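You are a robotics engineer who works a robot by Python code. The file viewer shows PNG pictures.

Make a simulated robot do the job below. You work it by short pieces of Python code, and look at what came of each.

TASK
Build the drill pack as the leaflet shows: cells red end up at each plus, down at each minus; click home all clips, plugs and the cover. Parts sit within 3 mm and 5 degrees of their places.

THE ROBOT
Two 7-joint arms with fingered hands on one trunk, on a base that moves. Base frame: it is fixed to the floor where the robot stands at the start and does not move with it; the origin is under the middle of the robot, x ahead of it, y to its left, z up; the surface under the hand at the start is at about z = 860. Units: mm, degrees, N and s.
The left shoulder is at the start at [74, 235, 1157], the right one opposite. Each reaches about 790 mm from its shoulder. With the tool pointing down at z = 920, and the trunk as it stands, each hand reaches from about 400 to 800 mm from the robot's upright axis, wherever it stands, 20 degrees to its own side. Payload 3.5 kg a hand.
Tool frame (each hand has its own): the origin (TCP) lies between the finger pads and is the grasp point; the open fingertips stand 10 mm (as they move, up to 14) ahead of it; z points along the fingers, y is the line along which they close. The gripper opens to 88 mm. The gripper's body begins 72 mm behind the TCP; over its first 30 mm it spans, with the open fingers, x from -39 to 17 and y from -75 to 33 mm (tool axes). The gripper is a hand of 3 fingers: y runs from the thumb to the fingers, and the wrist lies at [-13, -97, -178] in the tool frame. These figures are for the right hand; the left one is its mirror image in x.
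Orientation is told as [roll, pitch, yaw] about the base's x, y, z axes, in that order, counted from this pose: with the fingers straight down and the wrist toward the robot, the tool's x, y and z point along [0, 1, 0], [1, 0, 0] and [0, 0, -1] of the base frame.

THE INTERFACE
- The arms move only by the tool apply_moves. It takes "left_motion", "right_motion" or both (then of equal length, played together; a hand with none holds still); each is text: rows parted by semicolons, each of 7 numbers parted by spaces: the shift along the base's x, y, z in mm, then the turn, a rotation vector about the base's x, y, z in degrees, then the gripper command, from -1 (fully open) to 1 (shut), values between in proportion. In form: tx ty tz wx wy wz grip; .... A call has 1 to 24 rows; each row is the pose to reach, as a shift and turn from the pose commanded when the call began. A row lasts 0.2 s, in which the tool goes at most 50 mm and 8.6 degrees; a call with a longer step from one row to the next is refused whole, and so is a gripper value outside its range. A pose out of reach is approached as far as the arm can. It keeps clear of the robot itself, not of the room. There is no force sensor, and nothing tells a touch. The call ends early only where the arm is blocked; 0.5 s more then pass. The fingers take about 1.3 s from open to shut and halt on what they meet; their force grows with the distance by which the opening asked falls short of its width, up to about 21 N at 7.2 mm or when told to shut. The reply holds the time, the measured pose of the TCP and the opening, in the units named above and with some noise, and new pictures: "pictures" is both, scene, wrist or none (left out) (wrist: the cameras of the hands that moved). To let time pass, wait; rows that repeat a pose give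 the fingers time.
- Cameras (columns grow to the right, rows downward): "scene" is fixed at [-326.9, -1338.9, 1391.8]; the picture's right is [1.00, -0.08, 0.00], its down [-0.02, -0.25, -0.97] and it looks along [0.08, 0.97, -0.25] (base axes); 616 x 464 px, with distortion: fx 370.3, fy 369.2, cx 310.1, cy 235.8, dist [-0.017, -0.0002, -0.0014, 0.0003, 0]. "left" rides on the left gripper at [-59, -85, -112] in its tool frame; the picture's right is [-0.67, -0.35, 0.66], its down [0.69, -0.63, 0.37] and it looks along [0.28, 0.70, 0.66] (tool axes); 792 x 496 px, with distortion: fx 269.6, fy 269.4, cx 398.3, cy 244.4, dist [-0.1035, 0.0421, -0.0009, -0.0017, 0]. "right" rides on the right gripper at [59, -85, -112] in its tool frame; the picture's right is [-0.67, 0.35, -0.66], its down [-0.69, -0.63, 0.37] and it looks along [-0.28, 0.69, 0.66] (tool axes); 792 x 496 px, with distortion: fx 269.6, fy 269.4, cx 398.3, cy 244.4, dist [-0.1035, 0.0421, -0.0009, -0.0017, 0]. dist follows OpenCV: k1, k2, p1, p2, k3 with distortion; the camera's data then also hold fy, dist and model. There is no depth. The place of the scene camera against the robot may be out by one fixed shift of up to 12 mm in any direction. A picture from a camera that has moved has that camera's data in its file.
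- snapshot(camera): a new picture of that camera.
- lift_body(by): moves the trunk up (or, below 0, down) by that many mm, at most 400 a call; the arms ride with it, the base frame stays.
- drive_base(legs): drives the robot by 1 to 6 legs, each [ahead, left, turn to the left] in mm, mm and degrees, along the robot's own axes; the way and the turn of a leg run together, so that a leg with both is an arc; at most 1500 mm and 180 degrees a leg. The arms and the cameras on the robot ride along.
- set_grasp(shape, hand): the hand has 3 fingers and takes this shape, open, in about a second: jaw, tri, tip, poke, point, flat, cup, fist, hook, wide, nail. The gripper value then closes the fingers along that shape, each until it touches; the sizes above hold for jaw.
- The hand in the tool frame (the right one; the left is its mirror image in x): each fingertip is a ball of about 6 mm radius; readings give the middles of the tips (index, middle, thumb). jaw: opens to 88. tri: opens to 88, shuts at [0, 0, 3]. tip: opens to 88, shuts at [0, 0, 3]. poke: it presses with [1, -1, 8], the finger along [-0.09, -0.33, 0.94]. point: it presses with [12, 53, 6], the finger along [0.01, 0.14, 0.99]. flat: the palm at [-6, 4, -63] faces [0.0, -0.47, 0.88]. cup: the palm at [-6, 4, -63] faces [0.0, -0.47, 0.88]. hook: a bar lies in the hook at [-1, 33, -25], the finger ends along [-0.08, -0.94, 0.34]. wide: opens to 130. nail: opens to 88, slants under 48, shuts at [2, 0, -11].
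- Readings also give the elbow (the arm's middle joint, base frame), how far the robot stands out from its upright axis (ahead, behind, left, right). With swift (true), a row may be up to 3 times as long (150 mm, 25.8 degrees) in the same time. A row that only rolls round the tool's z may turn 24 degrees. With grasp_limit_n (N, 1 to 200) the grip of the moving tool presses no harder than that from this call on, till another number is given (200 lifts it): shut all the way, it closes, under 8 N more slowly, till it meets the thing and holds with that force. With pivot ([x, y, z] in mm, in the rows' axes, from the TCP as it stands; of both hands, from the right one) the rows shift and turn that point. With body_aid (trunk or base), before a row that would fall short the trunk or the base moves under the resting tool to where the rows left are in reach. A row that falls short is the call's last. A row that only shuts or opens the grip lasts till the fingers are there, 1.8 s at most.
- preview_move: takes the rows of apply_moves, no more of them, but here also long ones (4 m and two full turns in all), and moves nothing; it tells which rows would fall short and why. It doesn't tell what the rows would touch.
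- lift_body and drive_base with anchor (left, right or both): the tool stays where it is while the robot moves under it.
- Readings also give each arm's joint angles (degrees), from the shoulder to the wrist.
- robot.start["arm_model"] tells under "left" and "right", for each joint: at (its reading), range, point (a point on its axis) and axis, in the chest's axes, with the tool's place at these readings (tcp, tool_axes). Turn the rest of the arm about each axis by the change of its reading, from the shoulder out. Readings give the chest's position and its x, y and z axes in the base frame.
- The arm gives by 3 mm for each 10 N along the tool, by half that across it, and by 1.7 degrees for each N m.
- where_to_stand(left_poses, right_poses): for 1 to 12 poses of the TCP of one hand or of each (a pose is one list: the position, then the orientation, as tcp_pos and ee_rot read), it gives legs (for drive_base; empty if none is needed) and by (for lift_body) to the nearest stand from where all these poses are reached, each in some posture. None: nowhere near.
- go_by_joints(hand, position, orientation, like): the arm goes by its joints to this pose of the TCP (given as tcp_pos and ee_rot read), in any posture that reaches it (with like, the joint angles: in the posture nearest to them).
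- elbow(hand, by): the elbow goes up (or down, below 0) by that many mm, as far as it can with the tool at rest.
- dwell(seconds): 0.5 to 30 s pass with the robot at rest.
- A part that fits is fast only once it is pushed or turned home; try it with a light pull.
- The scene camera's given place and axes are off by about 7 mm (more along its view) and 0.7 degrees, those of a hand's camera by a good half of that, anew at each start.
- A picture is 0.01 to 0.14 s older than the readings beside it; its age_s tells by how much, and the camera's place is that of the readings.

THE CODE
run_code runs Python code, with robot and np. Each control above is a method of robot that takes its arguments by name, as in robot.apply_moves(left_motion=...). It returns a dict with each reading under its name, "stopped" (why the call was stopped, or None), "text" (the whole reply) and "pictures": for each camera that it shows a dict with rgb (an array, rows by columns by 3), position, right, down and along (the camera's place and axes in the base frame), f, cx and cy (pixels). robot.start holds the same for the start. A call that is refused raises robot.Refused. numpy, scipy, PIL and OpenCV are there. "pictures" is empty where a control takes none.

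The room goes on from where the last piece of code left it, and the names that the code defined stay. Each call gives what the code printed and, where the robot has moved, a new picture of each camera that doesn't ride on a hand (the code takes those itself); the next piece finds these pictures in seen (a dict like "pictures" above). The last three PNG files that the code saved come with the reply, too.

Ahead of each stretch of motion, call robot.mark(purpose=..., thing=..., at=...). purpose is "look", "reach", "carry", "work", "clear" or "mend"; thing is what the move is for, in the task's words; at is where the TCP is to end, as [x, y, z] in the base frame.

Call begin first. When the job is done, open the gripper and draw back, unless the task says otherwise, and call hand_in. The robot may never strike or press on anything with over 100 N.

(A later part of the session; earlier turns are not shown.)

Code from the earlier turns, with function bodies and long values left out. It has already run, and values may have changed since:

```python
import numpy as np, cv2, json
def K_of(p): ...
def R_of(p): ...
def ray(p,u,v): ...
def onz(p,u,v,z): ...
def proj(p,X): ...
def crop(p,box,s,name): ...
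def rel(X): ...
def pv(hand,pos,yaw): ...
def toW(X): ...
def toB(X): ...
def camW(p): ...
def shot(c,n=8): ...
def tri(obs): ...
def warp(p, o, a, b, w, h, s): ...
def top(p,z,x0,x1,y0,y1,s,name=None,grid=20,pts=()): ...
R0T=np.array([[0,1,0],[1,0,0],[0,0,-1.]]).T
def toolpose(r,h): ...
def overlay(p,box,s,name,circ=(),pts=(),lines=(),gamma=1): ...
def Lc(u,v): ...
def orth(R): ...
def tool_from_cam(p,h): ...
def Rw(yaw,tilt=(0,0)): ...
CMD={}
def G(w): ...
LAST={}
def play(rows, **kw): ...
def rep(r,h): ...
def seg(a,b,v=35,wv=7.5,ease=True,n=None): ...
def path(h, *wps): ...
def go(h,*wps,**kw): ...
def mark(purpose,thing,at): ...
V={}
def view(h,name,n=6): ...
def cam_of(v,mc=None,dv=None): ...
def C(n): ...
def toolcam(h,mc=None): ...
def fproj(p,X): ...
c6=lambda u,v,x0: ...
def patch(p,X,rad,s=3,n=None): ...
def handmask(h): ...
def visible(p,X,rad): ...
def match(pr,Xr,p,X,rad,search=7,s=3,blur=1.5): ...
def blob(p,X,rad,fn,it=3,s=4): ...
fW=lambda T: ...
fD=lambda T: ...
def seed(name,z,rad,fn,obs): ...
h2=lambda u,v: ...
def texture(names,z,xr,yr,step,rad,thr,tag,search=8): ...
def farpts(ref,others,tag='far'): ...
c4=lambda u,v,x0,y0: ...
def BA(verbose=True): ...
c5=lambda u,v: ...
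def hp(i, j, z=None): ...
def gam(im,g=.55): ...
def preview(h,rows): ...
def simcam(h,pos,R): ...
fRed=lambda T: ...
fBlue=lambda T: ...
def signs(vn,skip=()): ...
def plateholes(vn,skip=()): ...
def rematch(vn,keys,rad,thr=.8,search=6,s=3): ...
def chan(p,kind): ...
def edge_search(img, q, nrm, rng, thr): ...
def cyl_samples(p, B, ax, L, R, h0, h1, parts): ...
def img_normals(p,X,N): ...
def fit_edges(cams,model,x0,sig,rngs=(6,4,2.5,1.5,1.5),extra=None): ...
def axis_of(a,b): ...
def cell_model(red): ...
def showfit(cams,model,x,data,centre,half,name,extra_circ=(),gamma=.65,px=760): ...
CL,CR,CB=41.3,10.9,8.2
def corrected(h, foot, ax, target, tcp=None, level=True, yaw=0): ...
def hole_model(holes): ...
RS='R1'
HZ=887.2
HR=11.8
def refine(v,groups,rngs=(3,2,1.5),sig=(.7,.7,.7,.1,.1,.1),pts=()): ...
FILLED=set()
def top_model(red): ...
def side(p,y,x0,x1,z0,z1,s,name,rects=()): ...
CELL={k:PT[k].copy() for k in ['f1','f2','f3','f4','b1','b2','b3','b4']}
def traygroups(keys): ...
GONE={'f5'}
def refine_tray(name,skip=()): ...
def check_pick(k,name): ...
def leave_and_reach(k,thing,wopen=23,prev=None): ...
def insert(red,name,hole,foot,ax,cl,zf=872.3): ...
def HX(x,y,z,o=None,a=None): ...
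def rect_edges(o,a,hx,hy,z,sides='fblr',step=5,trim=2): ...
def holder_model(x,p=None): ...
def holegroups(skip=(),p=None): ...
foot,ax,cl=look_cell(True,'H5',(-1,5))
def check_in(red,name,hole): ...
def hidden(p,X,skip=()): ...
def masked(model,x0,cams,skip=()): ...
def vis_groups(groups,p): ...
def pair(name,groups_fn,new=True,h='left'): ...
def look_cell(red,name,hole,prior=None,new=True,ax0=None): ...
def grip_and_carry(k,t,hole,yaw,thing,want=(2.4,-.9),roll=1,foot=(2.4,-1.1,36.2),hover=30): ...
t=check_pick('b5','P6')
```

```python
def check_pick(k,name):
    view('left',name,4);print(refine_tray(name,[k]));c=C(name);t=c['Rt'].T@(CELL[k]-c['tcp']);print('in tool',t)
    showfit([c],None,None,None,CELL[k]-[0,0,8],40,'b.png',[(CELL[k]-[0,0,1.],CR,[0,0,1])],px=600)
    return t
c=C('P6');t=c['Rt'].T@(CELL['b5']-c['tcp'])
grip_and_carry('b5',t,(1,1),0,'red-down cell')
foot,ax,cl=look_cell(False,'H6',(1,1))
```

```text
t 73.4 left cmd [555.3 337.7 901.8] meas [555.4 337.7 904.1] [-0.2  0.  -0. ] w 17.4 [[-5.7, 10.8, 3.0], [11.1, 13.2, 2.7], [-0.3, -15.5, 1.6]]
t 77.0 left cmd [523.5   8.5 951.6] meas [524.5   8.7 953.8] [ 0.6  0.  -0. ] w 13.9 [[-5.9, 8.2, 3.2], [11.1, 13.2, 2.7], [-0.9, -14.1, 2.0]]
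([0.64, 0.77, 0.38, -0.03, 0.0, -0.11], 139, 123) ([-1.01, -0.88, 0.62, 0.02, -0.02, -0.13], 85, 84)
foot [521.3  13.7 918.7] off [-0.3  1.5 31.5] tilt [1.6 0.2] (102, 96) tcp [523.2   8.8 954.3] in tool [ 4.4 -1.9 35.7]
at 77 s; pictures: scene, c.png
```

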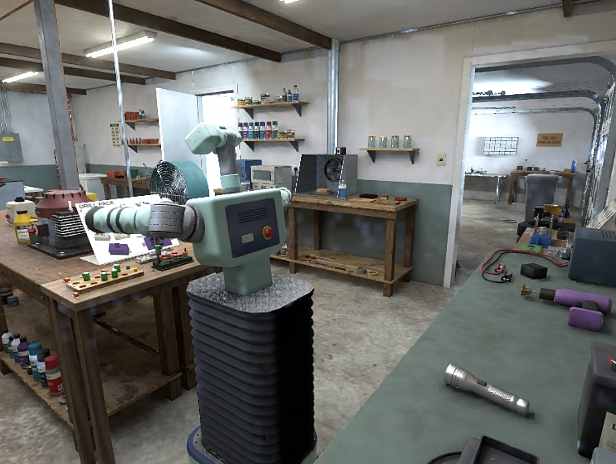

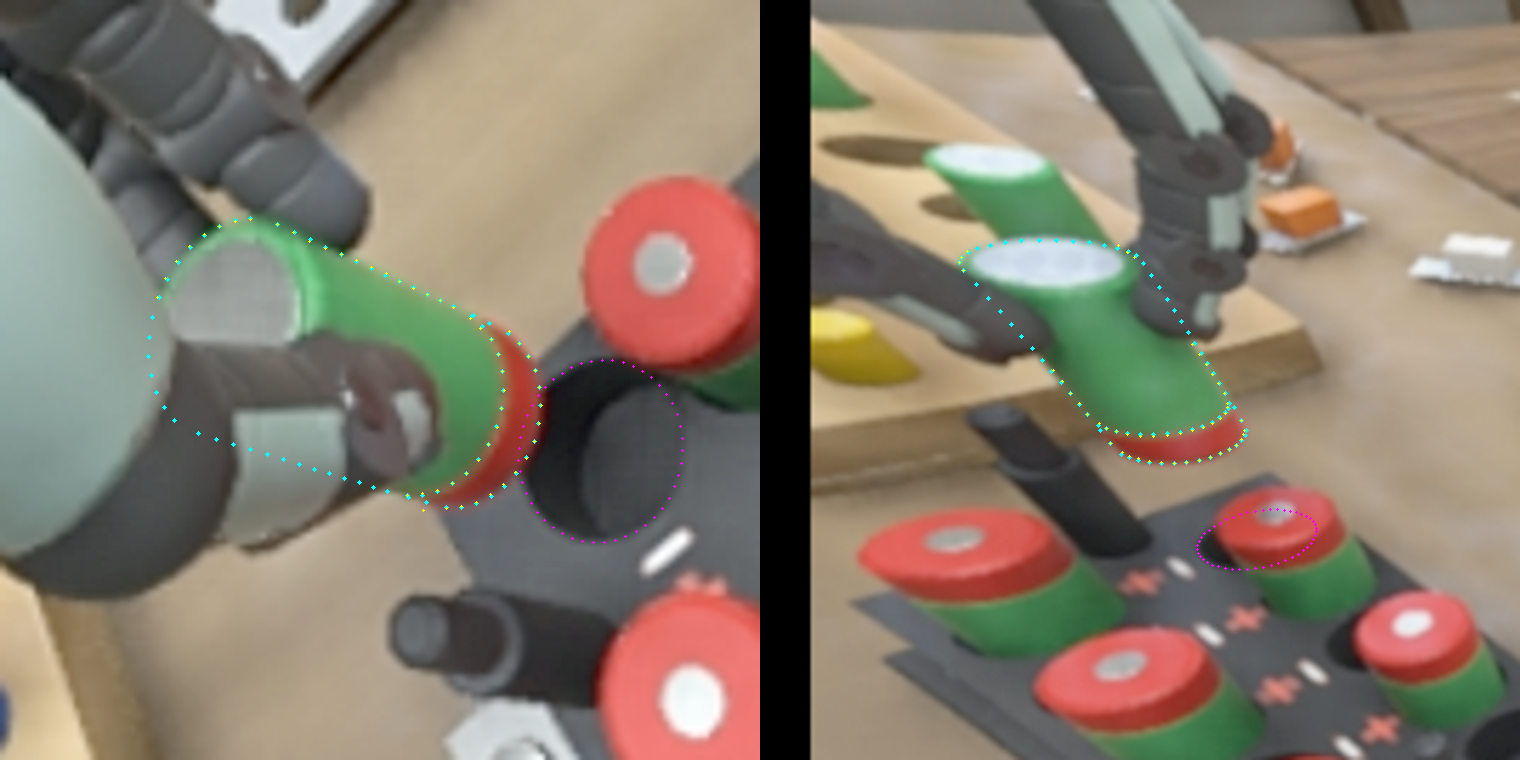

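```python
def insert(red,name,hole,foot,ax,cl,zf=874.0):
    tl=np.degrees(np.arccos(ax[2]))
    pos,R=corrected('left',foot,ax,hp(*hole,HZ+2.5),cl['tcp'],level=tl>1.)
    go('left',dict(p=pos+[0,0,20],R=R,n=1),dict(p=pos,n=2))
    foot,ax,cl=look_cell(red,name+'b',hole,prior=cl['Rt'].T@(foot-cl['tcp']),ax0=cl['Rt'].T@ax)
    e=hp(*hole)-foot
    assert np.linalg.norm(e[:2])<2.0,'still off'
    go('left',dict(d=[e[0],e[1],-1.],n=1),dict(d=[0,0,-5],n=1),dict(d=[0,0,-(foot[2]-6-zf)],n=2))
    FILLED.add(hole)
    x=check_in(red,name+'i',hole,zf+CL)
    assert x[2]<zf+CL+2.5 and np.linalg.norm(x[:2]-hp(*hole)[:2])<3,'not in'
def check_in(red,name,hole,z):
    cl,cr=pair(name,lambda p:vis_groups(holegroups([hole],p),p))
    x0=np.array([*hp(*hole,z),0,0]);m=masked(top_model(red),x0,[cl,cr],[hole])
    x,sd,n,data=fit_edges([cl,cr],m,x0,np.array([2,2,3,2,2]),rngs=(4,2.5,1.5));print('top',x,'off',x[:3]-hp(*hole),n,cl['tcp'])
    showfit([cl,cr],m,x,data,x[:3]-[0,0,10],55,'a.png',px=700)
    return x
insert(False,'H6',(1,1),foot,ax,cl)
```

```text
t 77.9 left cmd [522.8   6.9 922.6] meas [523.7   6.3 922.9] [ 1.1 -1.5 -0. ] w 13.9 [[-5.9, 8.2, 3.2], [11.1, 13.2, 2.7], [-0.9, -14.1, 2.0]]
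([-0.43, 0.97, 1.22, 0.0, 0.08, -0.1], 141, 123) ([-0.96, -0.75, 0.53, 0.02, -0.02, -0.12], 85, 84)
foot [521.5  13.3 889.3] off [-0.   1.1  2.1] tilt [-0.   0.2] (75, 70) tcp [522.5   8.2 924.8] in tool [ 4.3 -1.9 35.6]
t 79.2 left cmd [522.8   5.7 907.3] meas [523.7   6.  909.9] [ 1.1 -1.5 -0. ] w 12.5 [[-5.9, 8.2, 3.2], [11.1, 13.2, 2.7], [0.0, -15.3, 1.8]]
([-0.57, 1.34, 1.02, -0.06, 0.07, -0.12], 139, 117) ([-0.99, -0.78, 0.58, 0.03, -0.01, -0.12], 83, 82)
top [521.7  12.2 914.5  -0.3  -3.1] off [ 0.1  0.  27.3] (28, 23) [522.7   6.7 909.4]
at 79 s; pictures: scene, c.png, a.png
```

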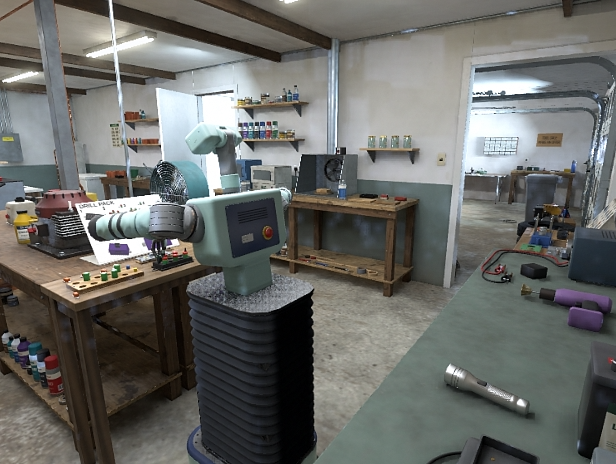

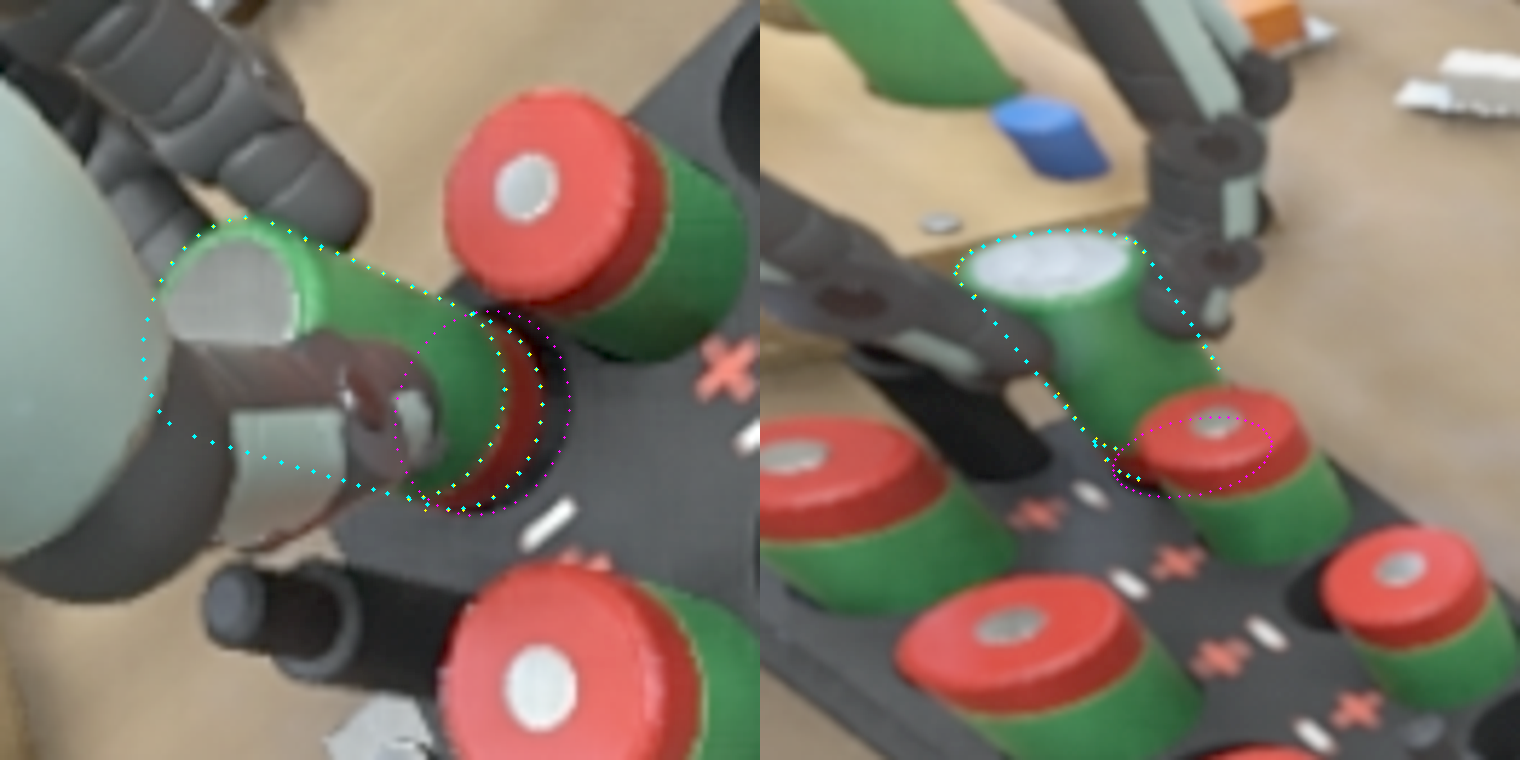

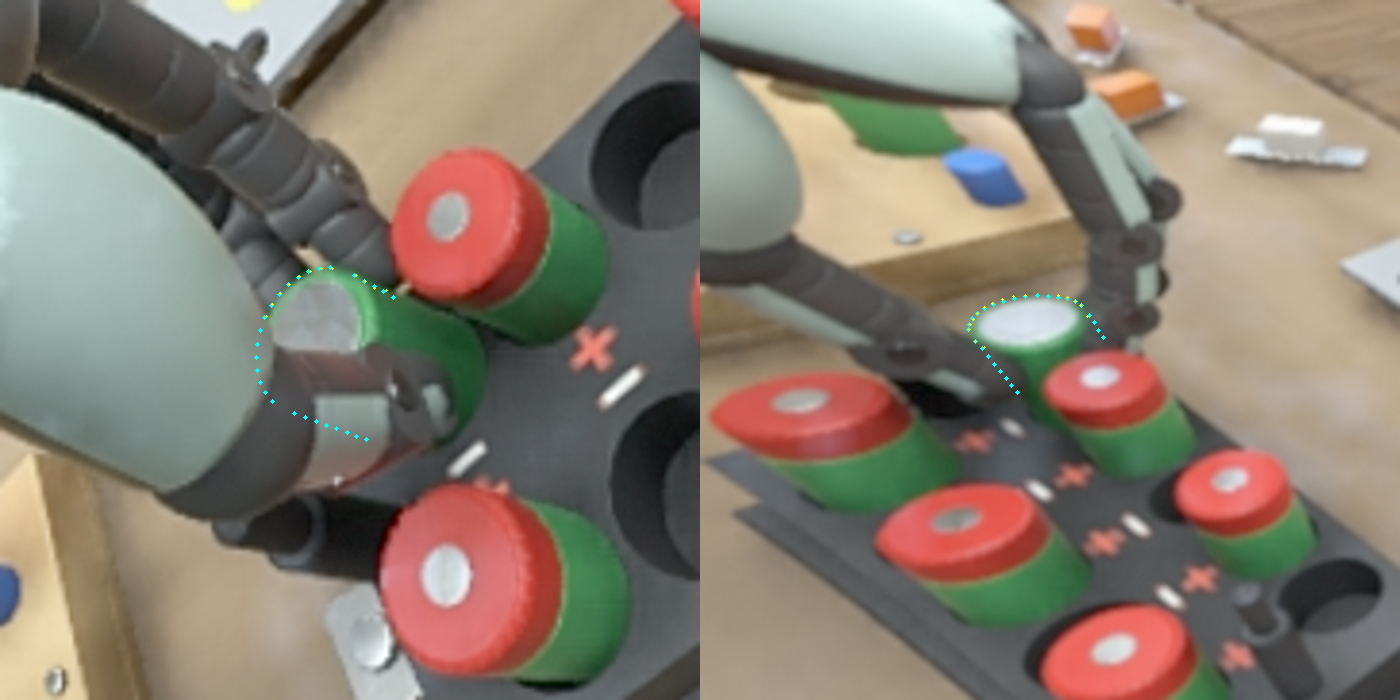

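```python
def grip_and_carry(k,t,hole,yaw,thing,want=(1.8,-.9),roll=1,foot=(2.4,-1.1,36.0),hover=30):
    dx,dy=t[1]-want[1],t[0]-want[0]
    assert abs(dx)<3 and abs(dy)<3.5
    if np.hypot(dx,dy)>.9: go('left',dict(d=[.8*dx,.8*dy,0],w=27,n=1),dict(w=0,n=1),grasp_limit_n=9)
    else: go('left',dict(w=0,n=1),grasp_limit_n=9)
    GONE.add(k); assert 12<LAST['r']['left_gripper_width']<23
    R=Rw(yaw,(roll,0)); tg=hp(*hole,HZ+hover)-R.as_matrix()@R0T@np.array(foot)-np.array([-.5,.6,2.0]); p0=CMD['left']['p']
    mark('carry',thing,tg-[0,0,hover+15])
    dirn=(tg-p0)*[1,1,0];dirn/=np.linalg.norm(dirn);zc=974
    a=p0+28*dirn;a[2]=zc-4;b=tg-18*dirn;b[2]=zc;c=tg-2*dirn;c[2]=zc-8
    go('left',dict(d=[0,0,20],n=2),dict(p=p0+3*dirn+[0,0,52],n=1),dict(p=a,n=1),dict(p=b,R=R,v=45,),dict(p=c,n=1),dict(p=tg,n=1))
leave_and_reach('b4','red-down cell',wopen=22);t=check_pick('b4','P7')
grip_and_carry('b4',t,(-1,2),0,'red-down cell')
foot,ax,cl=look_cell(False,'H7',(-1,2))
crop(V['RH7'],(0,120,330,400),3.5,'a.png')
```

```text
t 81.0 left cmd [522.8   5.7 937.3] meas [523.    5.5 938.7] [ 1.1 -1.5 -0. ] w 23.6 [[-4.7, 17.3, 2.8], [9.1, 16.8, 3.1], [0.4, -17.5, 2.3]]
t 84.4 left cmd [555.8 296.5 901.8] meas [555.9 297.6 903. ] [ 0.  -0.4 -0.3] w 35.4 [[-5.3, 22.8, 3.4], [9.1, 23.2, 2.9], [0.2, -24.3, 2.5]]
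([-0.97, 0.9, 0.55, -0.05, -0.12, 0.11], 68, 56)
in tool [ 2.5 -1.2 -5.3]
t 85.9 left cmd [555.8 296.5 901.8] meas [555.8 297.5 903. ] [ 0.  -0.4 -0.3] w 17.4 [[-4.7, 11.9, 2.5], [8.9, 13.6, 3.8], [-0.3, -14.9, 1.4]]
t 89.7 left cmd [483.6 -18.1 951.2] meas [483.2 -18.5 952.8] [ 0.8  0.  -0. ] w 16.3 [[-4.7, 11.9, 2.5], [8.9, 13.6, 3.8], [-0.3, -14.9, 1.4]]
([-0.58, 1.73, 0.17, 0.03, 0.03, -0.06], 109, 108) ([-0.9, -0.72, 0.58, 0.02, 0.02, -0.13], 82, 82)
foot [482.7 -13.7 916.5] off [ 0.8  0.7 29.3] tilt [1.1 1.2] (95, 89) tcp [483.7 -17.  953.1] in tool [ 2.8 -1.1 36.7]
at 90 s; pictures: scene, b.png, c.png, a.png
```

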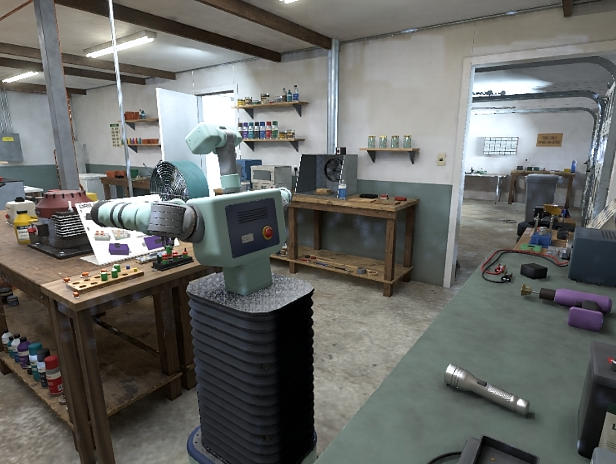

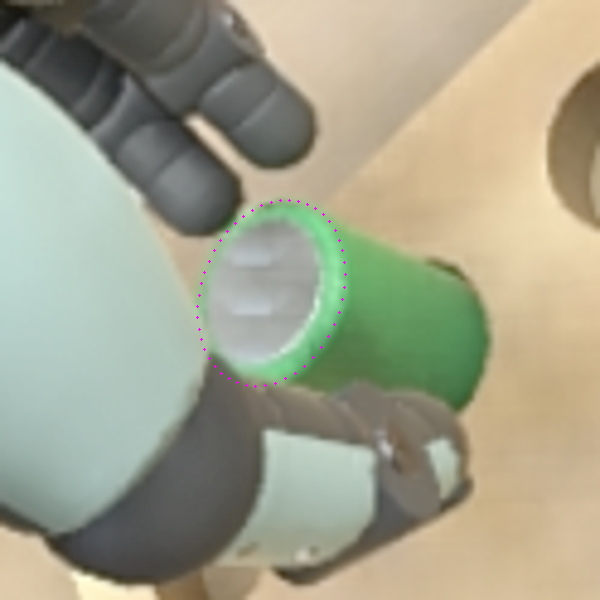

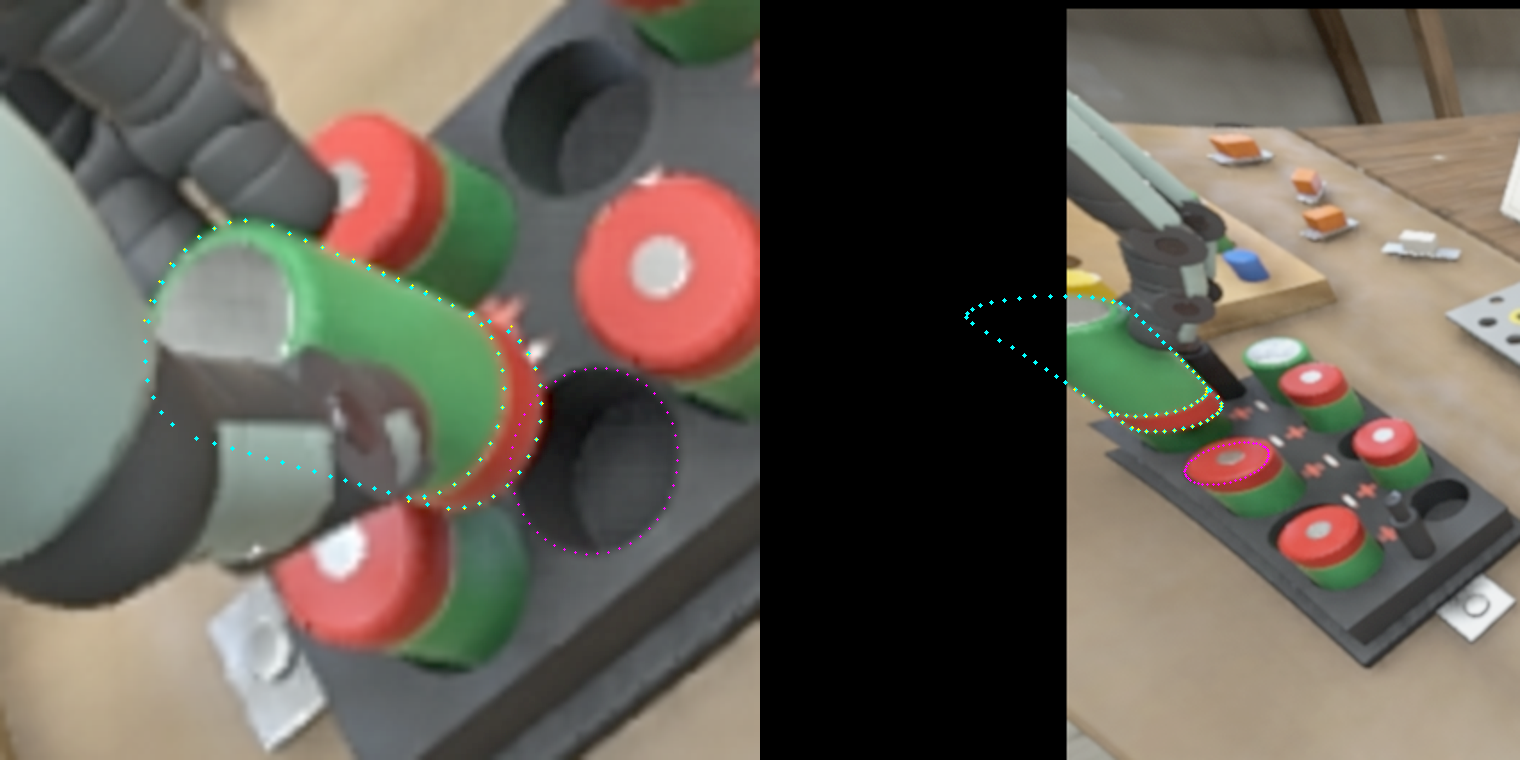

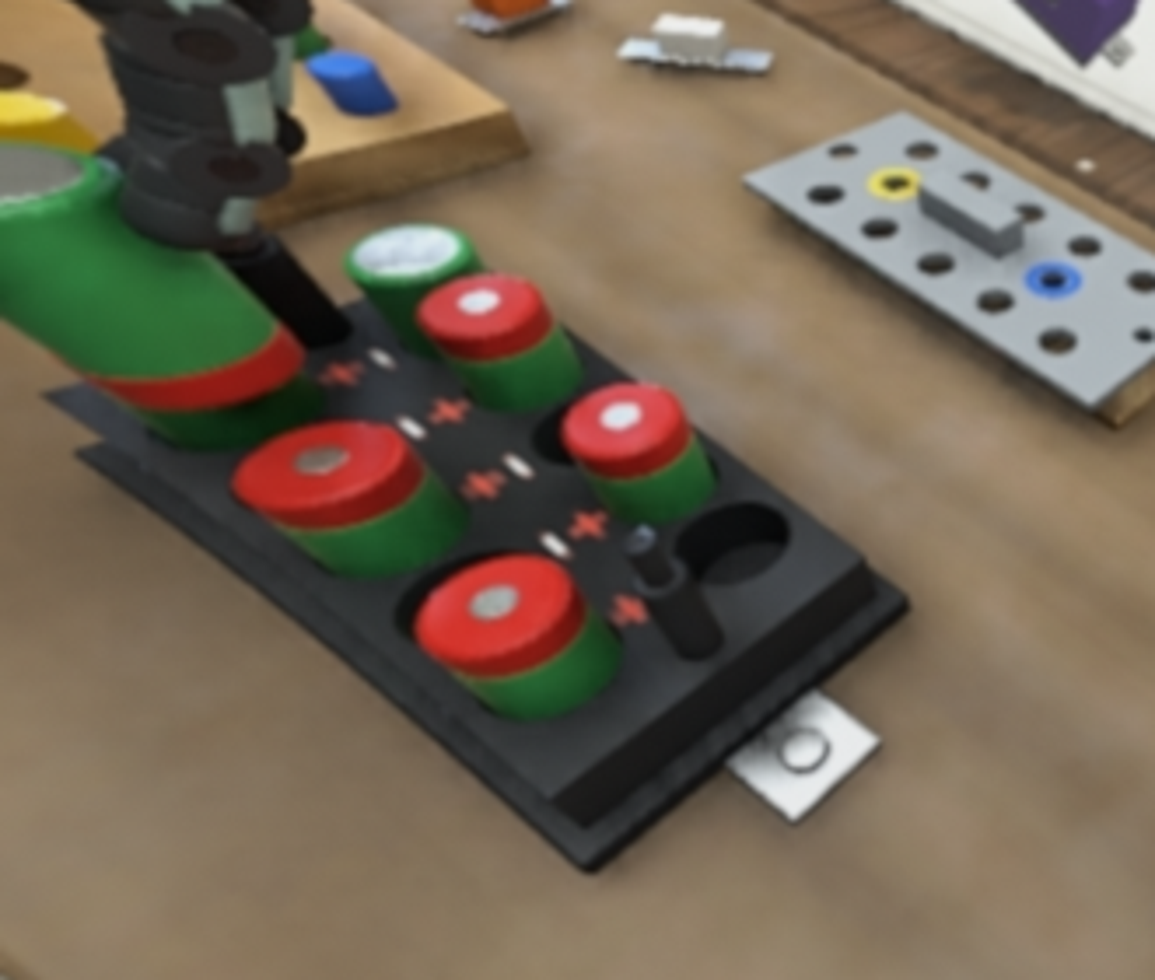

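```python
insert(False,'H7',(-1,2),foot,ax,cl,zf=874.5)
```

```text
t 90.6 left cmd [482.1 -19.5 924.3] meas [482.  -20.  926.5] [ 2.1 -0.9 -0. ] w 16.3 [[-4.7, 11.9, 2.5], [8.9, 13.6, 3.8], [-0.3, -14.9, 1.4]]
([-0.24, 0.33, 1.14, -0.05, 0.01, -0.06], 100, 97) ([-0.92, -0.54, 0.63, 0.02, 0.01, -0.11], 81, 79)
foot [481.1 -14.8 890.8] off [-0.9 -0.3  3.6] tilt [0.1 0. ] (78, 67) tcp [481.8 -18.7 926.8] in tool [ 2.6 -1.3 36. ]
t 91.7 left cmd [483.  -19.2 908. ] meas [483.7 -19.7 909.3] [ 2.1 -0.9 -0. ] w 16.3 [[-4.7, 11.9, 2.5], [8.9, 13.6, 3.8], [-0.3, -14.9, 1.4]]
([-0.25, 0.97, 0.61, -0.05, -0.05, 0.01], 93, 89) ([-0.93, -0.77, 0.46, 0.03, 0.02, -0.13], 79, 77)
top [481.9 -13.7 915.5  -0.2  -1.1] off [-0.   0.8 28.3] (33, 30) [482.3 -17.7 910.4]
at 92 s; pictures: scene, c.png, a.png
```

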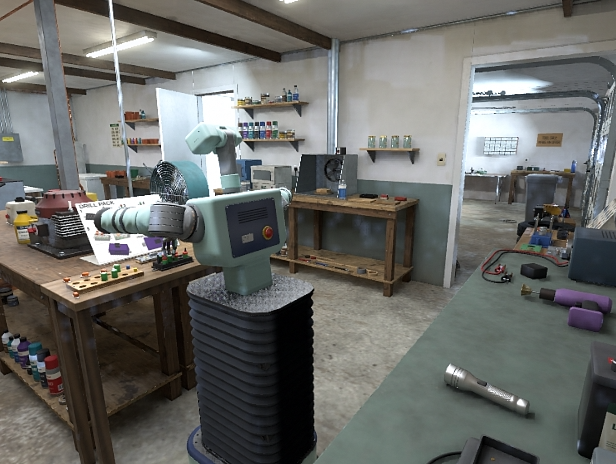

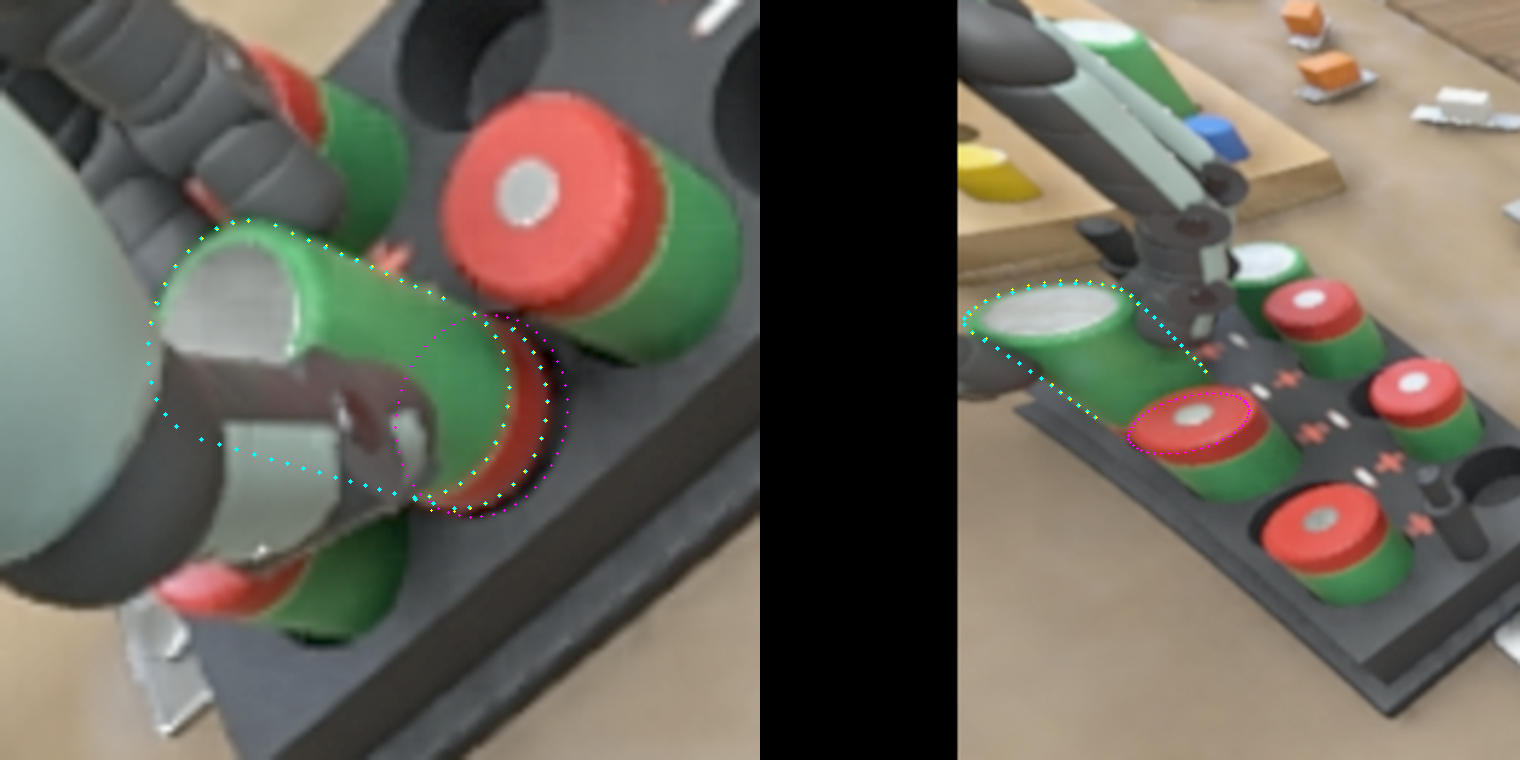

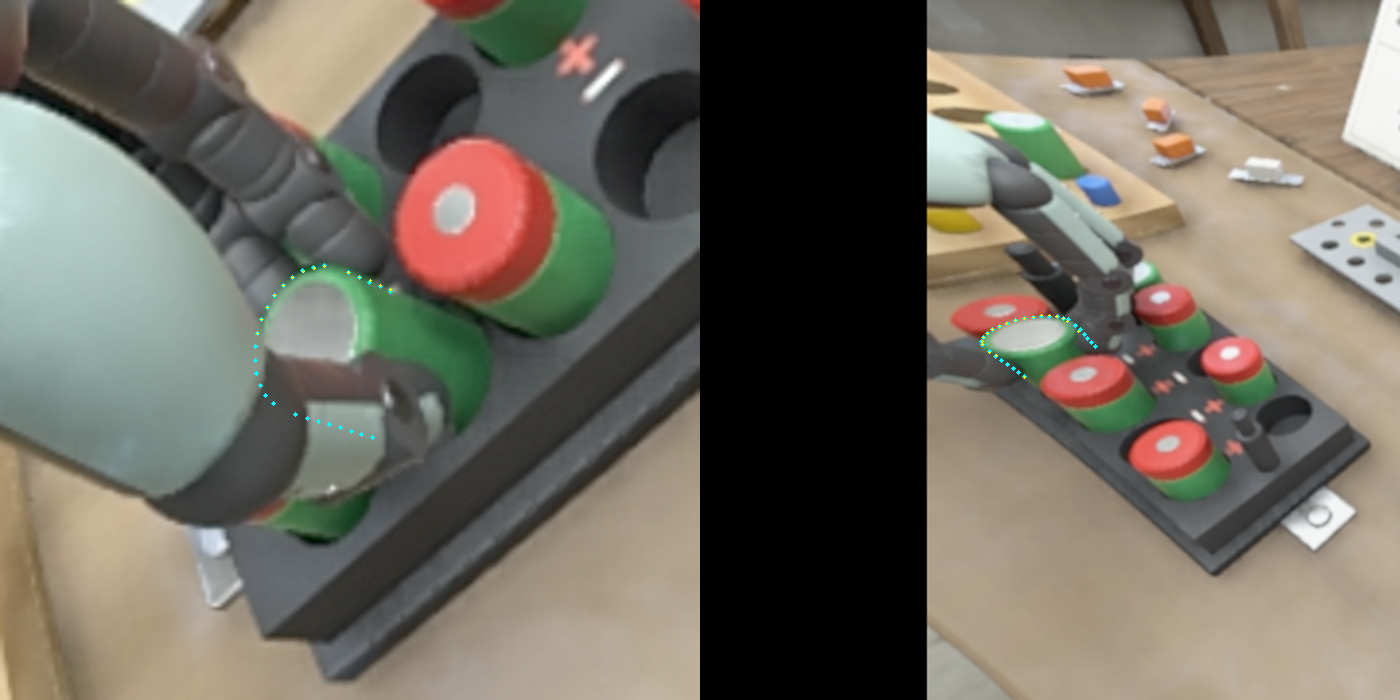

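```python
leave_and_reach('f3','red-down cell',wopen=22);t=check_pick('f3','P8')
grip_and_carry('f3',t,(1,3),0,'red-down cell',roll=1.7)
foot,ax,cl=look_cell(False,'H8',(1,3))
assert np.linalg.norm((foot-hp(1,3))[:2])<5
insert(False,'H8',(1,3),foot,ax,cl,zf=874.5)
```

```text
t 93.4 left cmd [483.  -19.2 938. ] meas [481.4 -18.3 939.8] [ 2.1 -0.9 -0. ] w 21.8 [[-5.3, 16.4, 3.3], [9.5, 17.7, 3.0], [0.3, -18.1, 1.9]]
t 96.1 left cmd [500.8 255.8 901.8] meas [501.6 255.7 904. ] [-0.1  0.  -0. ] w 34.3 [[-4.2, 22.9, 3.5], [8.9, 23.3, 2.3], [0.5, -23.9, 3.0]]
([-0.84, 0.81, 0.71, -0.0, -0.09, 0.07], 72, 58)
in tool [ 2.1 -1.1 -5.3]
t 98.1 left cmd [500.8 255.8 901.8] meas [501.4 255.3 904.2] [-0.1  0.  -0. ] w 16.8 [[-5.2, 12.2, 2.8], [8.2, 14.5, 3.0], [-0.5, -15.2, 2.4]]
t 101.6 left cmd [523.9 -43.9 951.1] meas [524. -45. 954.] [1.5 0.2 0. ] w 16.4 [[-5.2, 12.2, 2.8], [8.2, 14.5, 3.0], [0.4, -13.8, 1.7]]
([0.12, 0.88, -0.41, 0.04, 0.02, -0.09], 94, 85) ([-0.94, -0.73, 0.65, 0.02, -0.02, -0.11], 76, 73)
foot [522.3 -40.3 917.3] off [-0.1 -0.4 30.1] tilt [1.  0.7] (103, 101) tcp [523.5 -43.2 953.6] in tool [ 1.8 -1.2 36.4]
t 102.8 left cmd [523.4 -43.9 923.5] meas [523.3 -43.4 925.3] [ 2.6 -1.   0. ] w 16.3 [[-5.2, 12.2, 2.8], [8.2, 12.7, 2.7], [-1.4, -15.7, 2.3]]
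([-0.12, 1.03, 0.38, 0.03, 0.05, -0.07], 92, 88) ([-1.05, -0.81, 0.69, 0.02, -0.01, -0.11], 76, 75)
foot [522.3 -39.1 889.3] off [-0.   0.8  2.1] tilt [-0.5  0. ] (77, 70) tcp [522.9 -42.2 925.6] in tool [ 1.3 -1.3 36.4]
t 104.1 left cmd [523.4 -44.7 908.7] meas [522.5 -44.7 910.8] [ 2.6 -1.   0. ] w 16.2 [[-5.2, 12.2, 2.8], [9.6, 13.8, 2.9], [-0.2, -14.1, 1.8]]
([-0.08, 1.27, -0.13, 0.01, 0.02, 0.04], 92, 87) ([-1.02, -0.81, 0.63, 0.02, 0.01, -0.13], 73, 71)
top [521.3 -39.6 915.9  -1.1  -0.9] off [-1.1  0.3 28.7] (33, 31) [522.1 -43.1 910.9]
at 104 s; pictures: scene, b.png, c.png, a.png
```

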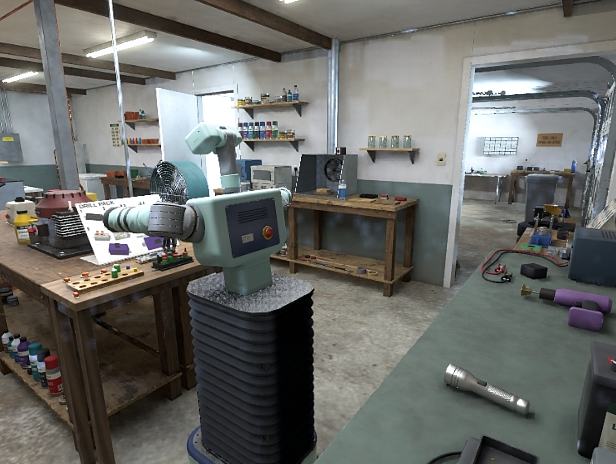

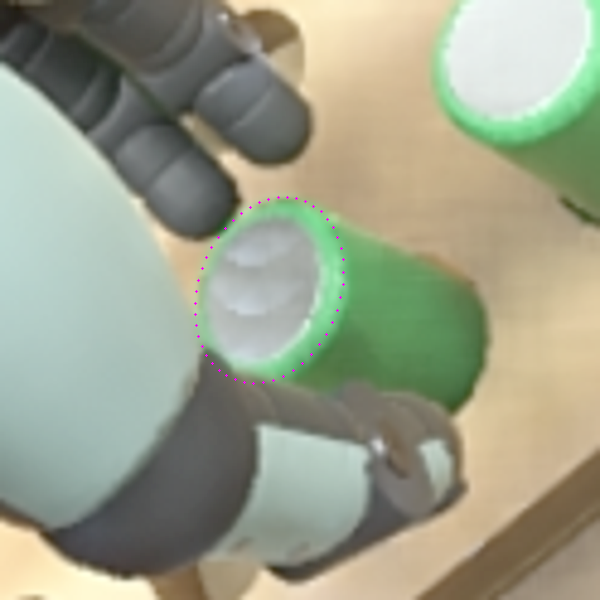

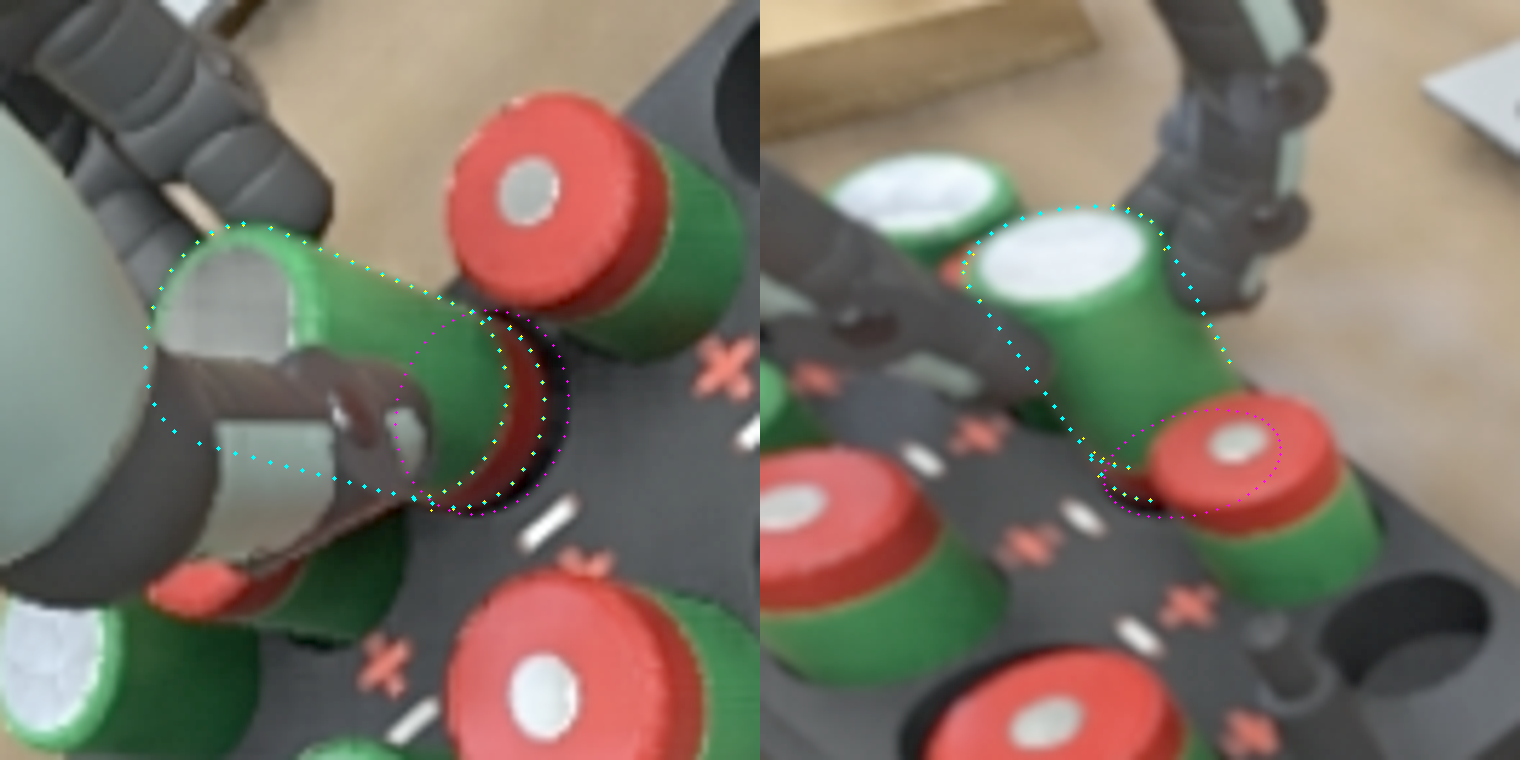

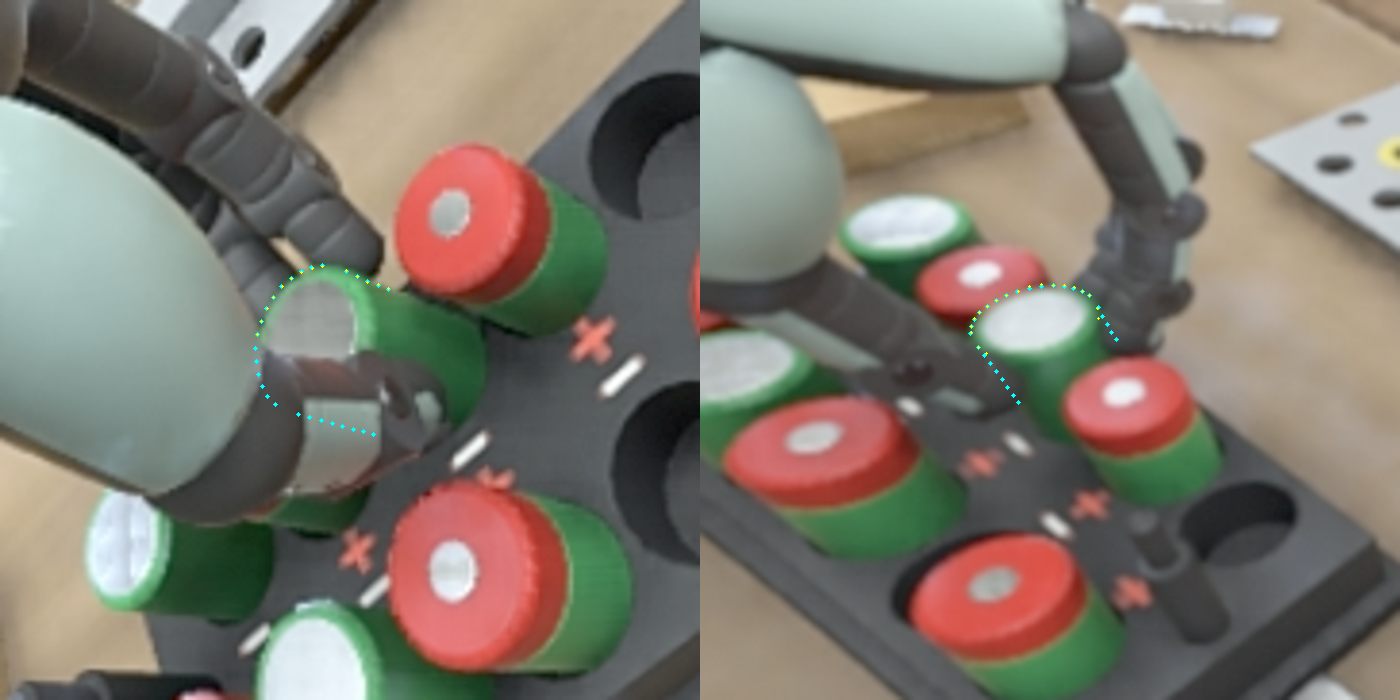

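```python
leave_and_reach('f2','red-down cell',wopen=22);t=check_pick('f2','P9')
grip_and_carry('f2',t,(-1,4),0,'red-down cell',roll=2)
foot,ax,cl=look_cell(False,'H9',(-1,4))
assert np.linalg.norm((foot-hp(-1,4))[:2])<5
insert(False,'H9',(-1,4),foot,ax,cl,zf=874.5)
```

```text
t 105.7 left cmd [523.4 -44.7 938.7] meas [523.2 -44.6 941. ] [ 2.5 -1.1  0.2] w 21.3 [[-5.6, 16.3, 3.1], [9.7, 16.2, 3.3], [0.1, -17.6, 1.9]]
t 108.6 left cmd [501.5 215.9 901.8] meas [501.4 216.6 903.9] [ 0.1  0.  -0.3] w 33.9 [[-6.0, 22.5, 4.1], [9.9, 22.6, 3.5], [-0.5, -24.0, 1.3]]
([-0.09, -0.11, -0.5, -0.14, -0.08, 0.05], 62, 46)
in tool [ 2.2 -1.1 -5.4]
t 109.9 left cmd [501.5 215.9 901.8] meas [501.5 216.6 904. ] [ 0.1  0.  -0.3] w 14.8 [[-4.9, 10.9, 3.2], [8.4, 14.4, 2.8], [0.2, -15.8, 3.8]]
t 113.4 left cmd [484.3 -70.7 951.1] meas [484.1 -70.1 953.2] [1.8 0.  0. ] w 12.8 [[-6.3, 9.8, 3.3], [10.2, 13.6, 3.3], [-0.9, -14.8, 3.5]]
([0.04, 0.07, 0.56, 0.02, 0.0, 0.01], 68, 60) ([-0.93, -0.83, 0.63, 0.02, -0.0, -0.13], 71, 69)
foot [482.4 -65.  916.8] off [-0.3  1.4 29.6] tilt [ 1.9 -0.3] (105, 95) tcp [484.3 -69.3 953. ] in tool [ 3.2 -1.8 36.3]
t 114.5 left cmd [483.5 -71.9 924. ] meas [483.8 -71.2 925.4] [ 1.6 -1.9  0. ] w 15.4 [[-6.3, 9.8, 3.3], [8.9, 14.3, 1.7], [-0.3, -15.7, 2.3]]
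([0.0, 2.64, 0.46, 0.05, -0.02, -0.01], 61, 50) ([-0.84, -0.7, 0.61, 0.02, 0.04, -0.12], 65, 65)
foot [482.4 -65.4 890.3] off [-0.3  1.   3.1] tilt [ 0.2 -1.5] (68, 64) tcp [483.4 -71.  925.6] in tool [ 4.5 -2.3 35.4]
t 115.8 left cmd [483.8 -72.9 908.2] meas [483.8 -73.1 909.4] [ 1.6 -1.9 -0. ] w 14.5 [[-6.3, 9.8, 3.3], [8.9, 14.6, 2.9], [-0.3, -15.7, 2.3]]
([-0.19, 0.08, -0.17, 0.02, -0.01, 0.0], 60, 51) ([-0.86, -0.71, 0.59, 0.02, 0.05, -0.1], 66, 62)
top [482.  -67.6 916.3   0.4  -2.4] off [-0.7 -1.1 29.1] (32, 26) [483.  -72.2 910.4]
at 116 s; pictures: scene, b.png, c.png, a.png
```

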